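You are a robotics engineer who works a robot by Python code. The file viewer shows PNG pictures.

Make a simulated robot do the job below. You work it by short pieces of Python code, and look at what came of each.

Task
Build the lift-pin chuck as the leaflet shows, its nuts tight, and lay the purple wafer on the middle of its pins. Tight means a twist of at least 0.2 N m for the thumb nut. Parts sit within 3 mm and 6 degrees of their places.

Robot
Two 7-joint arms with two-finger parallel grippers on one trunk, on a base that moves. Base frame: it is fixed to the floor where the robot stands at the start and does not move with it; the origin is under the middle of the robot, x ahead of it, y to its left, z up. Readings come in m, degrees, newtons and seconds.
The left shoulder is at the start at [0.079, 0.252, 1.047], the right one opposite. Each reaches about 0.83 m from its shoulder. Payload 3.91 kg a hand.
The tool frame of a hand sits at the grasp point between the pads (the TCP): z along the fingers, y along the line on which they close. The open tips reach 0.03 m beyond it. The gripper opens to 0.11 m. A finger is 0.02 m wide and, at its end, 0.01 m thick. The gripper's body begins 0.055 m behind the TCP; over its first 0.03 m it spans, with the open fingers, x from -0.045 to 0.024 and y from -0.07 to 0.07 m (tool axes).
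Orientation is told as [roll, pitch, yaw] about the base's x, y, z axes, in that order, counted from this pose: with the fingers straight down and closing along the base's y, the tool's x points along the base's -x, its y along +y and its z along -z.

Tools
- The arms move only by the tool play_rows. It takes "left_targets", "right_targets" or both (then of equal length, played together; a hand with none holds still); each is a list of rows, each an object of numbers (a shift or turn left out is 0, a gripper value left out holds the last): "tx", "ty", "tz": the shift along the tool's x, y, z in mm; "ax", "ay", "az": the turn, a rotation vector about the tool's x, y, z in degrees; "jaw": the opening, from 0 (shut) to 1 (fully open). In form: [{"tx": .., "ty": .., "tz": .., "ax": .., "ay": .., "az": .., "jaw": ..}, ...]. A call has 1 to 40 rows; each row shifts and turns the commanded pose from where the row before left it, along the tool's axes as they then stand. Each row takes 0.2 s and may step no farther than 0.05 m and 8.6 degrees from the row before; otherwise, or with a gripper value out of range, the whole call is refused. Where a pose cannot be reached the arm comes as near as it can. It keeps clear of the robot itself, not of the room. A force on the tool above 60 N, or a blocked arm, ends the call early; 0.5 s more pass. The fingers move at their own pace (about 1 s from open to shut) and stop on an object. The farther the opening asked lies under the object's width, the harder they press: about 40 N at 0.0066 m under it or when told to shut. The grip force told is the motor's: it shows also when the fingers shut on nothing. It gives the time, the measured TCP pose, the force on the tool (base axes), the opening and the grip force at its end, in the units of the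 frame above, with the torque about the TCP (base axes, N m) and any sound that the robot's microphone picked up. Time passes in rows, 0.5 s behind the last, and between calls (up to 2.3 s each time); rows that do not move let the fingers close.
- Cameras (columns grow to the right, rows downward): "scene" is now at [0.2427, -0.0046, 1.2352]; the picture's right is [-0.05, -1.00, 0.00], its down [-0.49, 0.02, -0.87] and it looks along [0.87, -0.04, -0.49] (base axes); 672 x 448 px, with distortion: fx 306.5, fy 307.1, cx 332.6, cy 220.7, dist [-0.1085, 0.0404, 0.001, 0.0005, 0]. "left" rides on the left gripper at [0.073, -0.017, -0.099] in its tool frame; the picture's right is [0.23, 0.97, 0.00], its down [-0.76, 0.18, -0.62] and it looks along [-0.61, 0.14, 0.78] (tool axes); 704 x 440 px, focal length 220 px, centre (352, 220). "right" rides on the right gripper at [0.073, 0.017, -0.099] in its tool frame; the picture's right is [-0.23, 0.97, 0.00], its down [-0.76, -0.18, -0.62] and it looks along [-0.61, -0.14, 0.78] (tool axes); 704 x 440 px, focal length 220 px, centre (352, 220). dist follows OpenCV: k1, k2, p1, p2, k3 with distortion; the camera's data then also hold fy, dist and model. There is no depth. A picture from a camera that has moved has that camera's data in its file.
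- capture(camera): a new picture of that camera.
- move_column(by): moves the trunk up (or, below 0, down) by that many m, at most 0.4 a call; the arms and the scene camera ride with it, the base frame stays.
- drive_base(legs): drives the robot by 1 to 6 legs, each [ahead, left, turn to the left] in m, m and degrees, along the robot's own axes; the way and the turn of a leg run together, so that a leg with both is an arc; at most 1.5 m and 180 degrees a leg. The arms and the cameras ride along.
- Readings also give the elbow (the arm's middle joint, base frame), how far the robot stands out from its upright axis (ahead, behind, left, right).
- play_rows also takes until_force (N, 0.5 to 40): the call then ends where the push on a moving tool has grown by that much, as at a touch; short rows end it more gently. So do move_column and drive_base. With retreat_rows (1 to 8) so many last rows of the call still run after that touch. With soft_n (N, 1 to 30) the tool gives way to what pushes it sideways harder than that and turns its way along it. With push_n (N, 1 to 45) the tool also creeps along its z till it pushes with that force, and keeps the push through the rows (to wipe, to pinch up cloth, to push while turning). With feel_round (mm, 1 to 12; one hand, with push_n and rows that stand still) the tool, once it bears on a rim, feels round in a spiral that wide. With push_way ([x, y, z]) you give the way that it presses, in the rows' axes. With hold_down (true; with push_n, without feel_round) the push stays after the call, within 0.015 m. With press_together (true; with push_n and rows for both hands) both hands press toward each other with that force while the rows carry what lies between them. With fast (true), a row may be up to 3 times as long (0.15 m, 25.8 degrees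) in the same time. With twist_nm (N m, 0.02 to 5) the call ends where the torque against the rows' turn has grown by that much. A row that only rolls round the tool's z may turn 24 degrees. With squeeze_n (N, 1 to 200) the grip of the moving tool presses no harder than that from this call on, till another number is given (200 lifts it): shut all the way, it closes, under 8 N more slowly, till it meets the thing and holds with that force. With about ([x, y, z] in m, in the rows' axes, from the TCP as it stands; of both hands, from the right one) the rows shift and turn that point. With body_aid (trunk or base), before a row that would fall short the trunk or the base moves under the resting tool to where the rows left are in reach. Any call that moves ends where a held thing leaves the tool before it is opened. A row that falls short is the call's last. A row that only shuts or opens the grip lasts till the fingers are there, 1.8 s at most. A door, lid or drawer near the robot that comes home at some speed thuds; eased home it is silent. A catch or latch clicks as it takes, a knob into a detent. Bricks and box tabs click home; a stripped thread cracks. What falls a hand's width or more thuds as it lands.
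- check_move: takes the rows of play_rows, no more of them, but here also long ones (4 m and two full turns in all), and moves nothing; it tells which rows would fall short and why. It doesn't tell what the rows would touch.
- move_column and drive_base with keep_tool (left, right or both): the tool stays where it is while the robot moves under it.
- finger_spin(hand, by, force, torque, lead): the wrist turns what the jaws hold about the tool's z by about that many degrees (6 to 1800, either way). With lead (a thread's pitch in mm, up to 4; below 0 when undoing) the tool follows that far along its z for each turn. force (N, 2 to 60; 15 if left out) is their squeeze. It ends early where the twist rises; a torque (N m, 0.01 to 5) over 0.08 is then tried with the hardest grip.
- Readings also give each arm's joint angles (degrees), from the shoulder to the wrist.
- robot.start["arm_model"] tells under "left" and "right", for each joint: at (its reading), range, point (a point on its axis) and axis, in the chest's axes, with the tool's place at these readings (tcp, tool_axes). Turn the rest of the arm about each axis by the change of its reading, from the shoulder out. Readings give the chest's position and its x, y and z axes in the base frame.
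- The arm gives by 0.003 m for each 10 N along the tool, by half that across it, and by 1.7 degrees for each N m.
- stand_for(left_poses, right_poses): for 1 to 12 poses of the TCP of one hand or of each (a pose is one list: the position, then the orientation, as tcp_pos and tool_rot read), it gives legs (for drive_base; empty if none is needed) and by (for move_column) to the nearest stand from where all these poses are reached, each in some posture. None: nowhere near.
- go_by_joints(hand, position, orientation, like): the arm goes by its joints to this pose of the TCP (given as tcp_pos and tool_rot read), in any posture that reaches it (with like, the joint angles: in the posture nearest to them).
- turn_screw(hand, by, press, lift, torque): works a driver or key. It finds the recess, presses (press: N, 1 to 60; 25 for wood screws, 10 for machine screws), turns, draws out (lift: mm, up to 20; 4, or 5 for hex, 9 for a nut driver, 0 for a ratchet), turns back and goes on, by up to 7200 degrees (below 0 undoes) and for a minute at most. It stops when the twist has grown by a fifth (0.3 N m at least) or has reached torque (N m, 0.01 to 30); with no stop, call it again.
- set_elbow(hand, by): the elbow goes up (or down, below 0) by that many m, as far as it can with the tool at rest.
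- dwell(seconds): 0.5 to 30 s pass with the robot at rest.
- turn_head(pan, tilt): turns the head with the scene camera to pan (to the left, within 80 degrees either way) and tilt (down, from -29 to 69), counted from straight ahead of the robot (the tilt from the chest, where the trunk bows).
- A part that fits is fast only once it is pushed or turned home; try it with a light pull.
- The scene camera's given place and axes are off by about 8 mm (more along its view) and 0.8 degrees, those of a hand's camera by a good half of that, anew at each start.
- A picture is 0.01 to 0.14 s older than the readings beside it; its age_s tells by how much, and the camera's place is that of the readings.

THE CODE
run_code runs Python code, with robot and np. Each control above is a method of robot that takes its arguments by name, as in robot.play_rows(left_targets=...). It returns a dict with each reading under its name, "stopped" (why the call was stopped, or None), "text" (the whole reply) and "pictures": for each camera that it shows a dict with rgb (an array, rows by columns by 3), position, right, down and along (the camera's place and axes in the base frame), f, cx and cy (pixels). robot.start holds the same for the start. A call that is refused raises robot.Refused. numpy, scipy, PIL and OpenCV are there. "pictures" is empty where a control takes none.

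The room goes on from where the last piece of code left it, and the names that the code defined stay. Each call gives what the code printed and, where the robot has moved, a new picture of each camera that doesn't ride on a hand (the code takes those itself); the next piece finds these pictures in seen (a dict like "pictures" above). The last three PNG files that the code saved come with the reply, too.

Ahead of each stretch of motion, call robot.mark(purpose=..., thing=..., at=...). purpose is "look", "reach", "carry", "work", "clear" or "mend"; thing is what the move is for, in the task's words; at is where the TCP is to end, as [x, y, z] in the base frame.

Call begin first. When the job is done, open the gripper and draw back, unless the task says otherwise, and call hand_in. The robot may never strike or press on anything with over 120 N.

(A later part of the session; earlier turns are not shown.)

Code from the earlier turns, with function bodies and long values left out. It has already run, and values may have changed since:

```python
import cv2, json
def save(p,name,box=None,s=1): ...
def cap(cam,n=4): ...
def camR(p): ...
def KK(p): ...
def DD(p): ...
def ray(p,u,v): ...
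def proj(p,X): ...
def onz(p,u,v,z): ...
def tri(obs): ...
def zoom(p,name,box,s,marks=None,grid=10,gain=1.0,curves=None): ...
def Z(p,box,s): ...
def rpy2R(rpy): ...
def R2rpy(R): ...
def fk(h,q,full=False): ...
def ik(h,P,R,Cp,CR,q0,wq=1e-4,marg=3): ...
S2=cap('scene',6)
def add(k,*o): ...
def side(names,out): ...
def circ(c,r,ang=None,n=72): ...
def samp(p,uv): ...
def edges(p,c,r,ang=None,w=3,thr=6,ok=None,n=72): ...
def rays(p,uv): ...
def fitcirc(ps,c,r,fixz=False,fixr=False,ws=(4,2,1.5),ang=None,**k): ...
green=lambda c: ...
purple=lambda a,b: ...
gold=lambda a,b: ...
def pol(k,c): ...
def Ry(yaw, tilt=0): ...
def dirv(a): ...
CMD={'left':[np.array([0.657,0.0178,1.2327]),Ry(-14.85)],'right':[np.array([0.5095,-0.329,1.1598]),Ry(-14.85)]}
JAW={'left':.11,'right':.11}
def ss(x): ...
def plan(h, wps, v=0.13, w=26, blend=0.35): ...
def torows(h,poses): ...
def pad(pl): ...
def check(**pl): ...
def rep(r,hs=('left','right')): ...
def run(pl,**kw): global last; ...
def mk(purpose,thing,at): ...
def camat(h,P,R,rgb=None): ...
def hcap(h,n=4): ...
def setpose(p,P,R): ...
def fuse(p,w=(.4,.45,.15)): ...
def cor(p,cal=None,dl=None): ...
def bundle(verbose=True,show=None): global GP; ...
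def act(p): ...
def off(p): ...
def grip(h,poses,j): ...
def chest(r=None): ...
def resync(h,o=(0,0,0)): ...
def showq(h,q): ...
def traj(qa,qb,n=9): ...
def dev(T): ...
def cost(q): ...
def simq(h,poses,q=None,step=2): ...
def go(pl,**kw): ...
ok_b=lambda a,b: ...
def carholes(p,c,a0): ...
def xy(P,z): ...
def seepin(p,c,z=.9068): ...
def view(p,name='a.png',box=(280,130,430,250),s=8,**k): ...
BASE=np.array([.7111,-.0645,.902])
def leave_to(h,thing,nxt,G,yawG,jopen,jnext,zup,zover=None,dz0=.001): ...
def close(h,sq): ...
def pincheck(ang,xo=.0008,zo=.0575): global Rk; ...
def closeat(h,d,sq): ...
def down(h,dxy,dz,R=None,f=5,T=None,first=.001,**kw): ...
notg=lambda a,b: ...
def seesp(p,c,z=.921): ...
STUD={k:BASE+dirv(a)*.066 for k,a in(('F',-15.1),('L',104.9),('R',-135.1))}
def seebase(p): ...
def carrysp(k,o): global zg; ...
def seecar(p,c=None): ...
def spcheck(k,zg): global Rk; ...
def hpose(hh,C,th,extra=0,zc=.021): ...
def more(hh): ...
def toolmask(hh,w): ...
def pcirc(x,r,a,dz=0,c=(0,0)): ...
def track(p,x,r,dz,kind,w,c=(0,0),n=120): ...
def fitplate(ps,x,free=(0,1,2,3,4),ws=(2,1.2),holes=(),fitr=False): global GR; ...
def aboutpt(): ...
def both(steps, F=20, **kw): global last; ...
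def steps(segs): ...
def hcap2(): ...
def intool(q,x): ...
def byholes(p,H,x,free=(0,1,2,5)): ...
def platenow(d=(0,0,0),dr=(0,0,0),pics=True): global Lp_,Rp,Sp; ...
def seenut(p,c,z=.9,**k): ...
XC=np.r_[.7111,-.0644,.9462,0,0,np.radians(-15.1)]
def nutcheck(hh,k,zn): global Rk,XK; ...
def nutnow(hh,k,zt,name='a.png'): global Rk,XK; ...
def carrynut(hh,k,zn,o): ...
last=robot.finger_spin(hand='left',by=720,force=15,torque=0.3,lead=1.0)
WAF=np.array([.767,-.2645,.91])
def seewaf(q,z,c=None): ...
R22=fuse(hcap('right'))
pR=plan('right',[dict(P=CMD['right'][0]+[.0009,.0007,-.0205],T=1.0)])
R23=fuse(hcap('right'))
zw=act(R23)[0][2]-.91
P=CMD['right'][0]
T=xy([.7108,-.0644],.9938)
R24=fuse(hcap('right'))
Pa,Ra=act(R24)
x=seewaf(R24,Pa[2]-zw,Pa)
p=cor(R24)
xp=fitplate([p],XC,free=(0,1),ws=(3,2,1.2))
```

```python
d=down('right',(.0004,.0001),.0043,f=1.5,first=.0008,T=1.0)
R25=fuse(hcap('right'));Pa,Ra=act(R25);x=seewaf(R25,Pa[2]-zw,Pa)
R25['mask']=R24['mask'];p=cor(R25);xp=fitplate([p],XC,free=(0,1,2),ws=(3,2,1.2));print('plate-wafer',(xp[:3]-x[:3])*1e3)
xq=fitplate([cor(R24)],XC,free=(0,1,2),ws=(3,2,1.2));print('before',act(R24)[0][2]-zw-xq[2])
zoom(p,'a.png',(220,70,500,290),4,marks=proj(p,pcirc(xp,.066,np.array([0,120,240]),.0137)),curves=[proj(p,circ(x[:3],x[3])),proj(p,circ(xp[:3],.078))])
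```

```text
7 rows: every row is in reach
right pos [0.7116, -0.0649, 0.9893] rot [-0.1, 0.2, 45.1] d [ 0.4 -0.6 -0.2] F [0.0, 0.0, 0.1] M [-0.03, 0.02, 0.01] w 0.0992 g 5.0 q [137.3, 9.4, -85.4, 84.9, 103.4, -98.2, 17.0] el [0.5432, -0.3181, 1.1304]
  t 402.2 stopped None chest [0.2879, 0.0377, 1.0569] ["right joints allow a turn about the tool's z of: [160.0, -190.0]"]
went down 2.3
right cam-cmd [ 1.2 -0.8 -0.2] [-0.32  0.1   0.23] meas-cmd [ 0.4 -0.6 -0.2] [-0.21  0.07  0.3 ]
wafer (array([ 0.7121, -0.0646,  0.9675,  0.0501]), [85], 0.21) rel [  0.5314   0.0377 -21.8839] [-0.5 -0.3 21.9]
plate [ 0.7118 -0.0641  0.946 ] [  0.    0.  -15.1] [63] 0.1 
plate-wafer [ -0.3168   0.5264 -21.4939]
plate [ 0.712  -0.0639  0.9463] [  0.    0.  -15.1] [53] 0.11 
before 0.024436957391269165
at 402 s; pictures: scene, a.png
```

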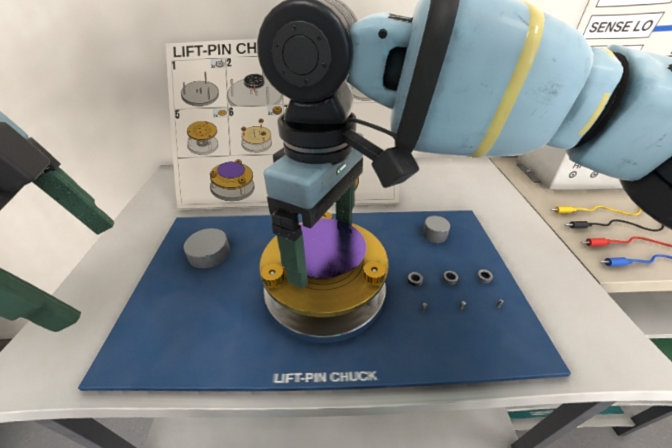

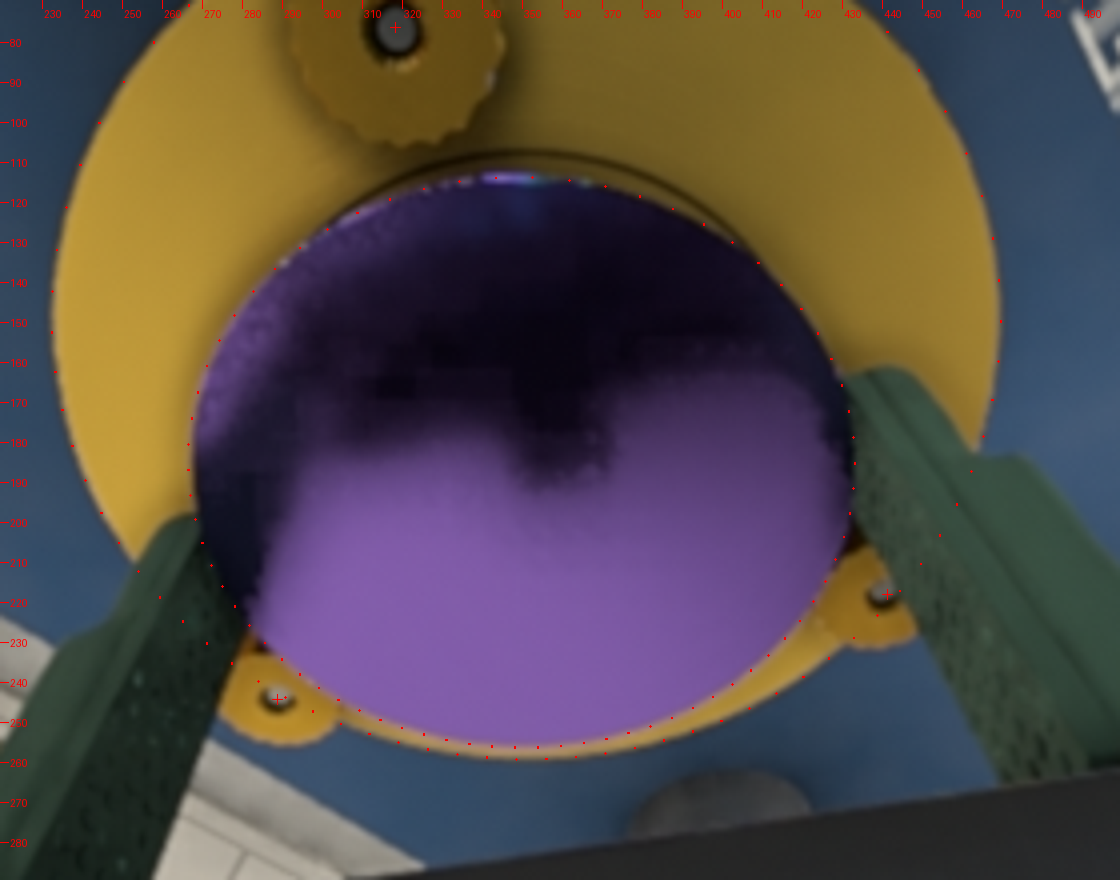

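```python
P=CMD['right'][0];END=np.array([.64,-.25,1.07])
mk('clear','purple wafer',END)
run({'right':[(P,CMD['right'][1],.11)]})
R26=fuse(hcap('right'));Pa,Ra=act(R26);x=seewaf(R26,.9673,Pa)
R26['mask']=R24['mask'];p=cor(R26);xp=fitplate([p],XC,free=(0,1),ws=(3,2,1.2));e=(xp[:2]-x[:2])*1e3;print('plate-wafer',e)
zoom(p,'a.png',(220,70,500,290),4,curves=[proj(p,circ(x[:3],x[3])),proj(p,circ(xp[:3],.078))])
if np.linalg.norm(e)<1.6 and last['right_gripper_width']>.106:
    go({'right':plan('right',[dict(P=xy(P,1.04),T=1.1),dict(P=END,R=Ry(30,10),T=1.5,blend=.25)])})
    SF=cap('scene',8);SF['dl']=S2['dl'];LF=fuse(hcap('left'));RF=fuse(hcap('right'))
    p=cor(SF);xw=fitcirc([p],xy(BASE,.9673),.05,fixz=True,ws=(4,2),ok=purple,n=120);xg=fitcirc([p],xy(BASE,.946),.078,fixz=True,ws=(3,2,1.5),ok=gold,n=120);print(xw,xg,seebase(p))
    zoom(p,'b.png',(230,190,420,350),6,curves=[proj(p,circ(xy(xg[0],.9673),.05))]);save(RF,'c.png',None,2)
```

```text
right pos [0.7116, -0.0649, 0.9893] rot [-0.1, 0.2, 45.1] d [ 0.4 -0.6 -0.2] F [0.0, -1.0, -0.5] M [0.0, 0.0, -0.03] w 0.11 g 0.2 q [137.3, 9.5, -85.4, 84.9, 103.4, -98.2, 17.0] el [0.5432, -0.3181, 1.1304]
  t 402.8 stopped None chest [0.2879, 0.0377, 1.0568] ['left_mean force: [-0.02, -0.23, 0.47]', 'right_mean force: [0.1, 0.31, 0.08]', "right joints allow a turn about the tool's z of: [160.0, -190.0]"]
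right cam-cmd [ 1.2 -0.8 -0.3] [-0.32  0.11  0.23] meas-cmd [ 0.4 -0.6 -0.2] [-0.21  0.07  0.3 ]
wafer (array([ 0.7121, -0.0644,  0.9673,  0.05  ]), [99], 0.23) rel [  0.5304   0.2408 -22.06  ] [-0.6 -0.2 22.1]
plate [ 0.7118 -0.0641  0.9462] [  0.    0.  -15.1] [64] 0.2 
plate-wafer [-0.301   0.3528]
12 rows: every row is in reach
right pos [0.6389, -0.2497, 1.0684] rot [-0.1, -9.8, 30.3] d [-1.1  0.3 -1.6] F [0.0, 0.7, -0.6] M [-0.04, -0.01, -0.01] w 0.11 g 0.2 q [142.4, 43.9, -76.8, 106.5, 108.1, -101.7, 22.0] el [0.4187, -0.4788, 1.1357]
  t 405.7 stopped None chest [0.288, 0.0377, 1.0565] ["right joints allow a turn about the tool's z of: [160.0, -190.0]"]
left cam-cmd [-0.5  1.5 -3.2] [-0.18 -0.27 -0.08] meas-cmd [-1.2  1.4 -0.9] [-0.19 -0.2  -0.04]
right cam-cmd [-1.2 -0.2 -0.6] [-0.26  0.26  0.16] meas-cmd [-1.1  0.3 -1.6] [-0.19  0.12  0.28]
(array([ 0.7112, -0.0656,  0.9673,  0.0502]), [108], 0.14) (array([ 0.7099, -0.065 ,  0.946 ,  0.0778]), [82], 0.14) (array([ 0.7103, -0.0648,  0.9012,  0.0798]), [45], 0.12)
at 406 s; pictures: scene, a.png, b.png, c.png
```

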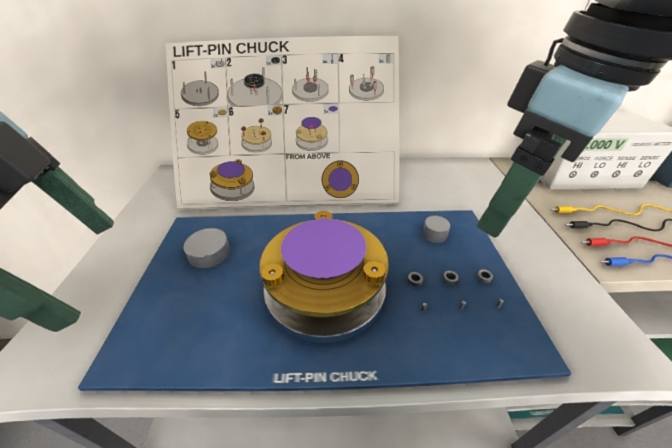

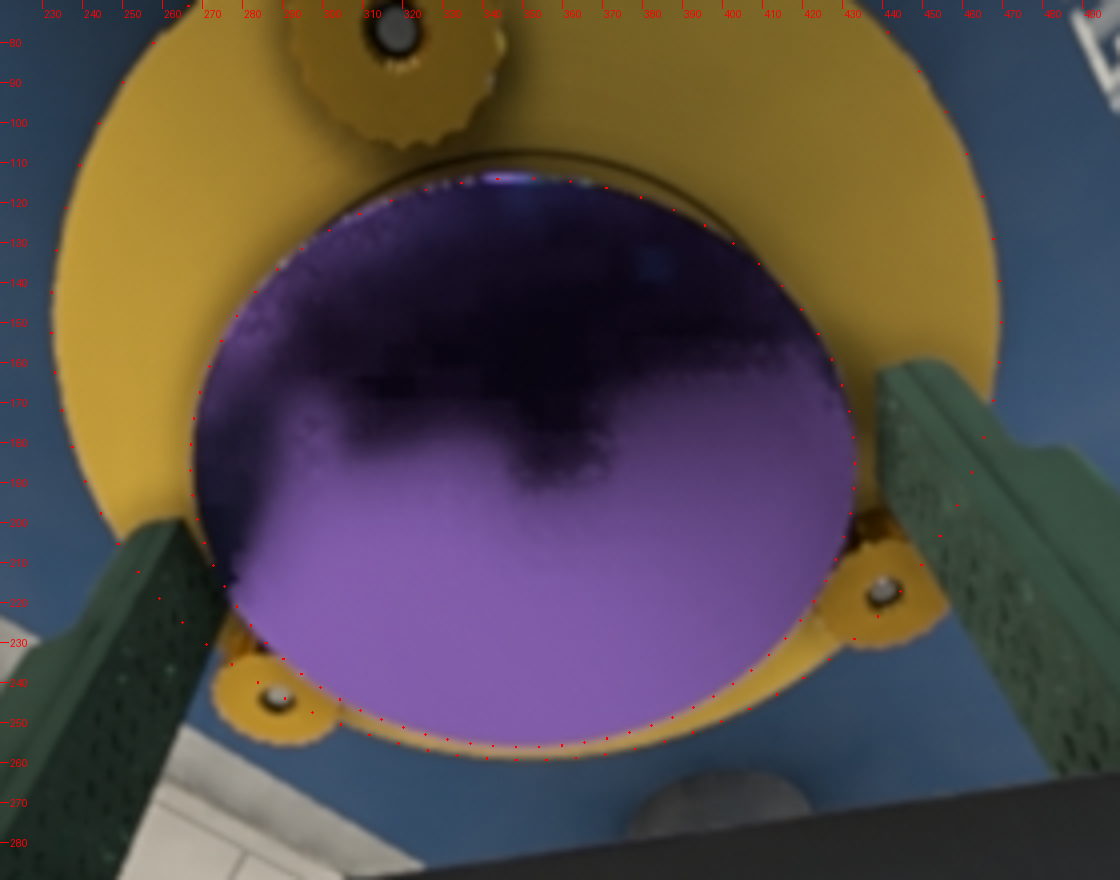

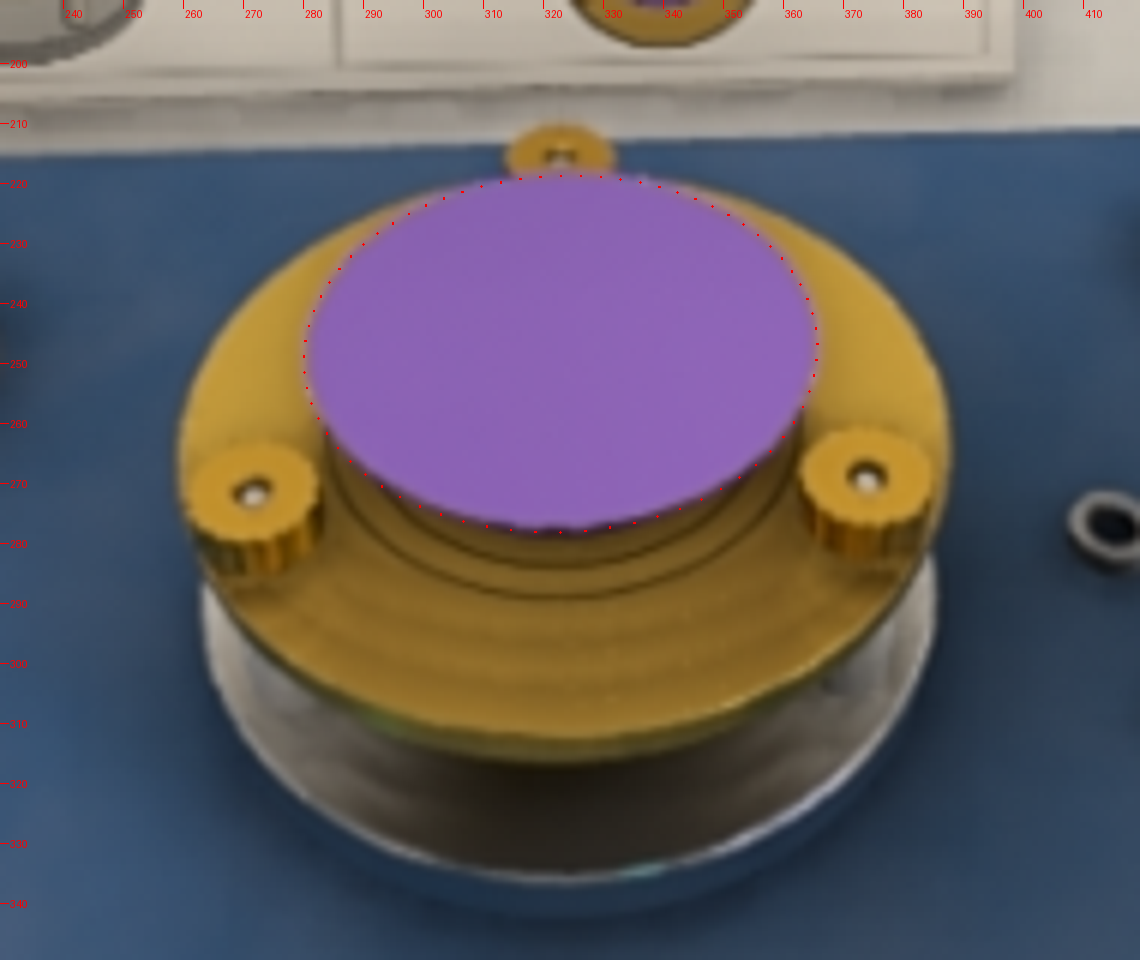

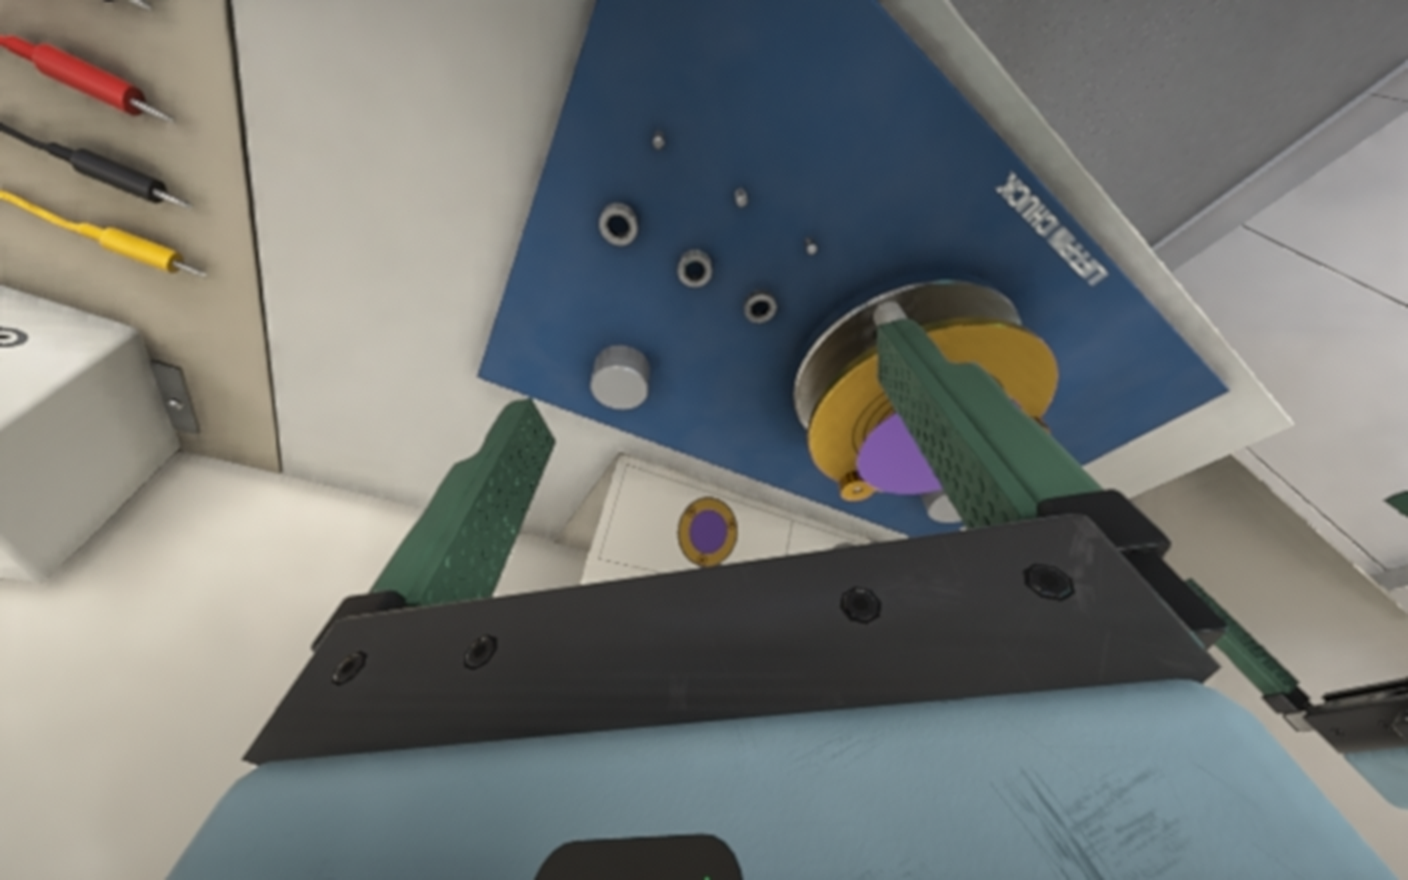

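Request:
hand_in()

```text
Handed in.
```

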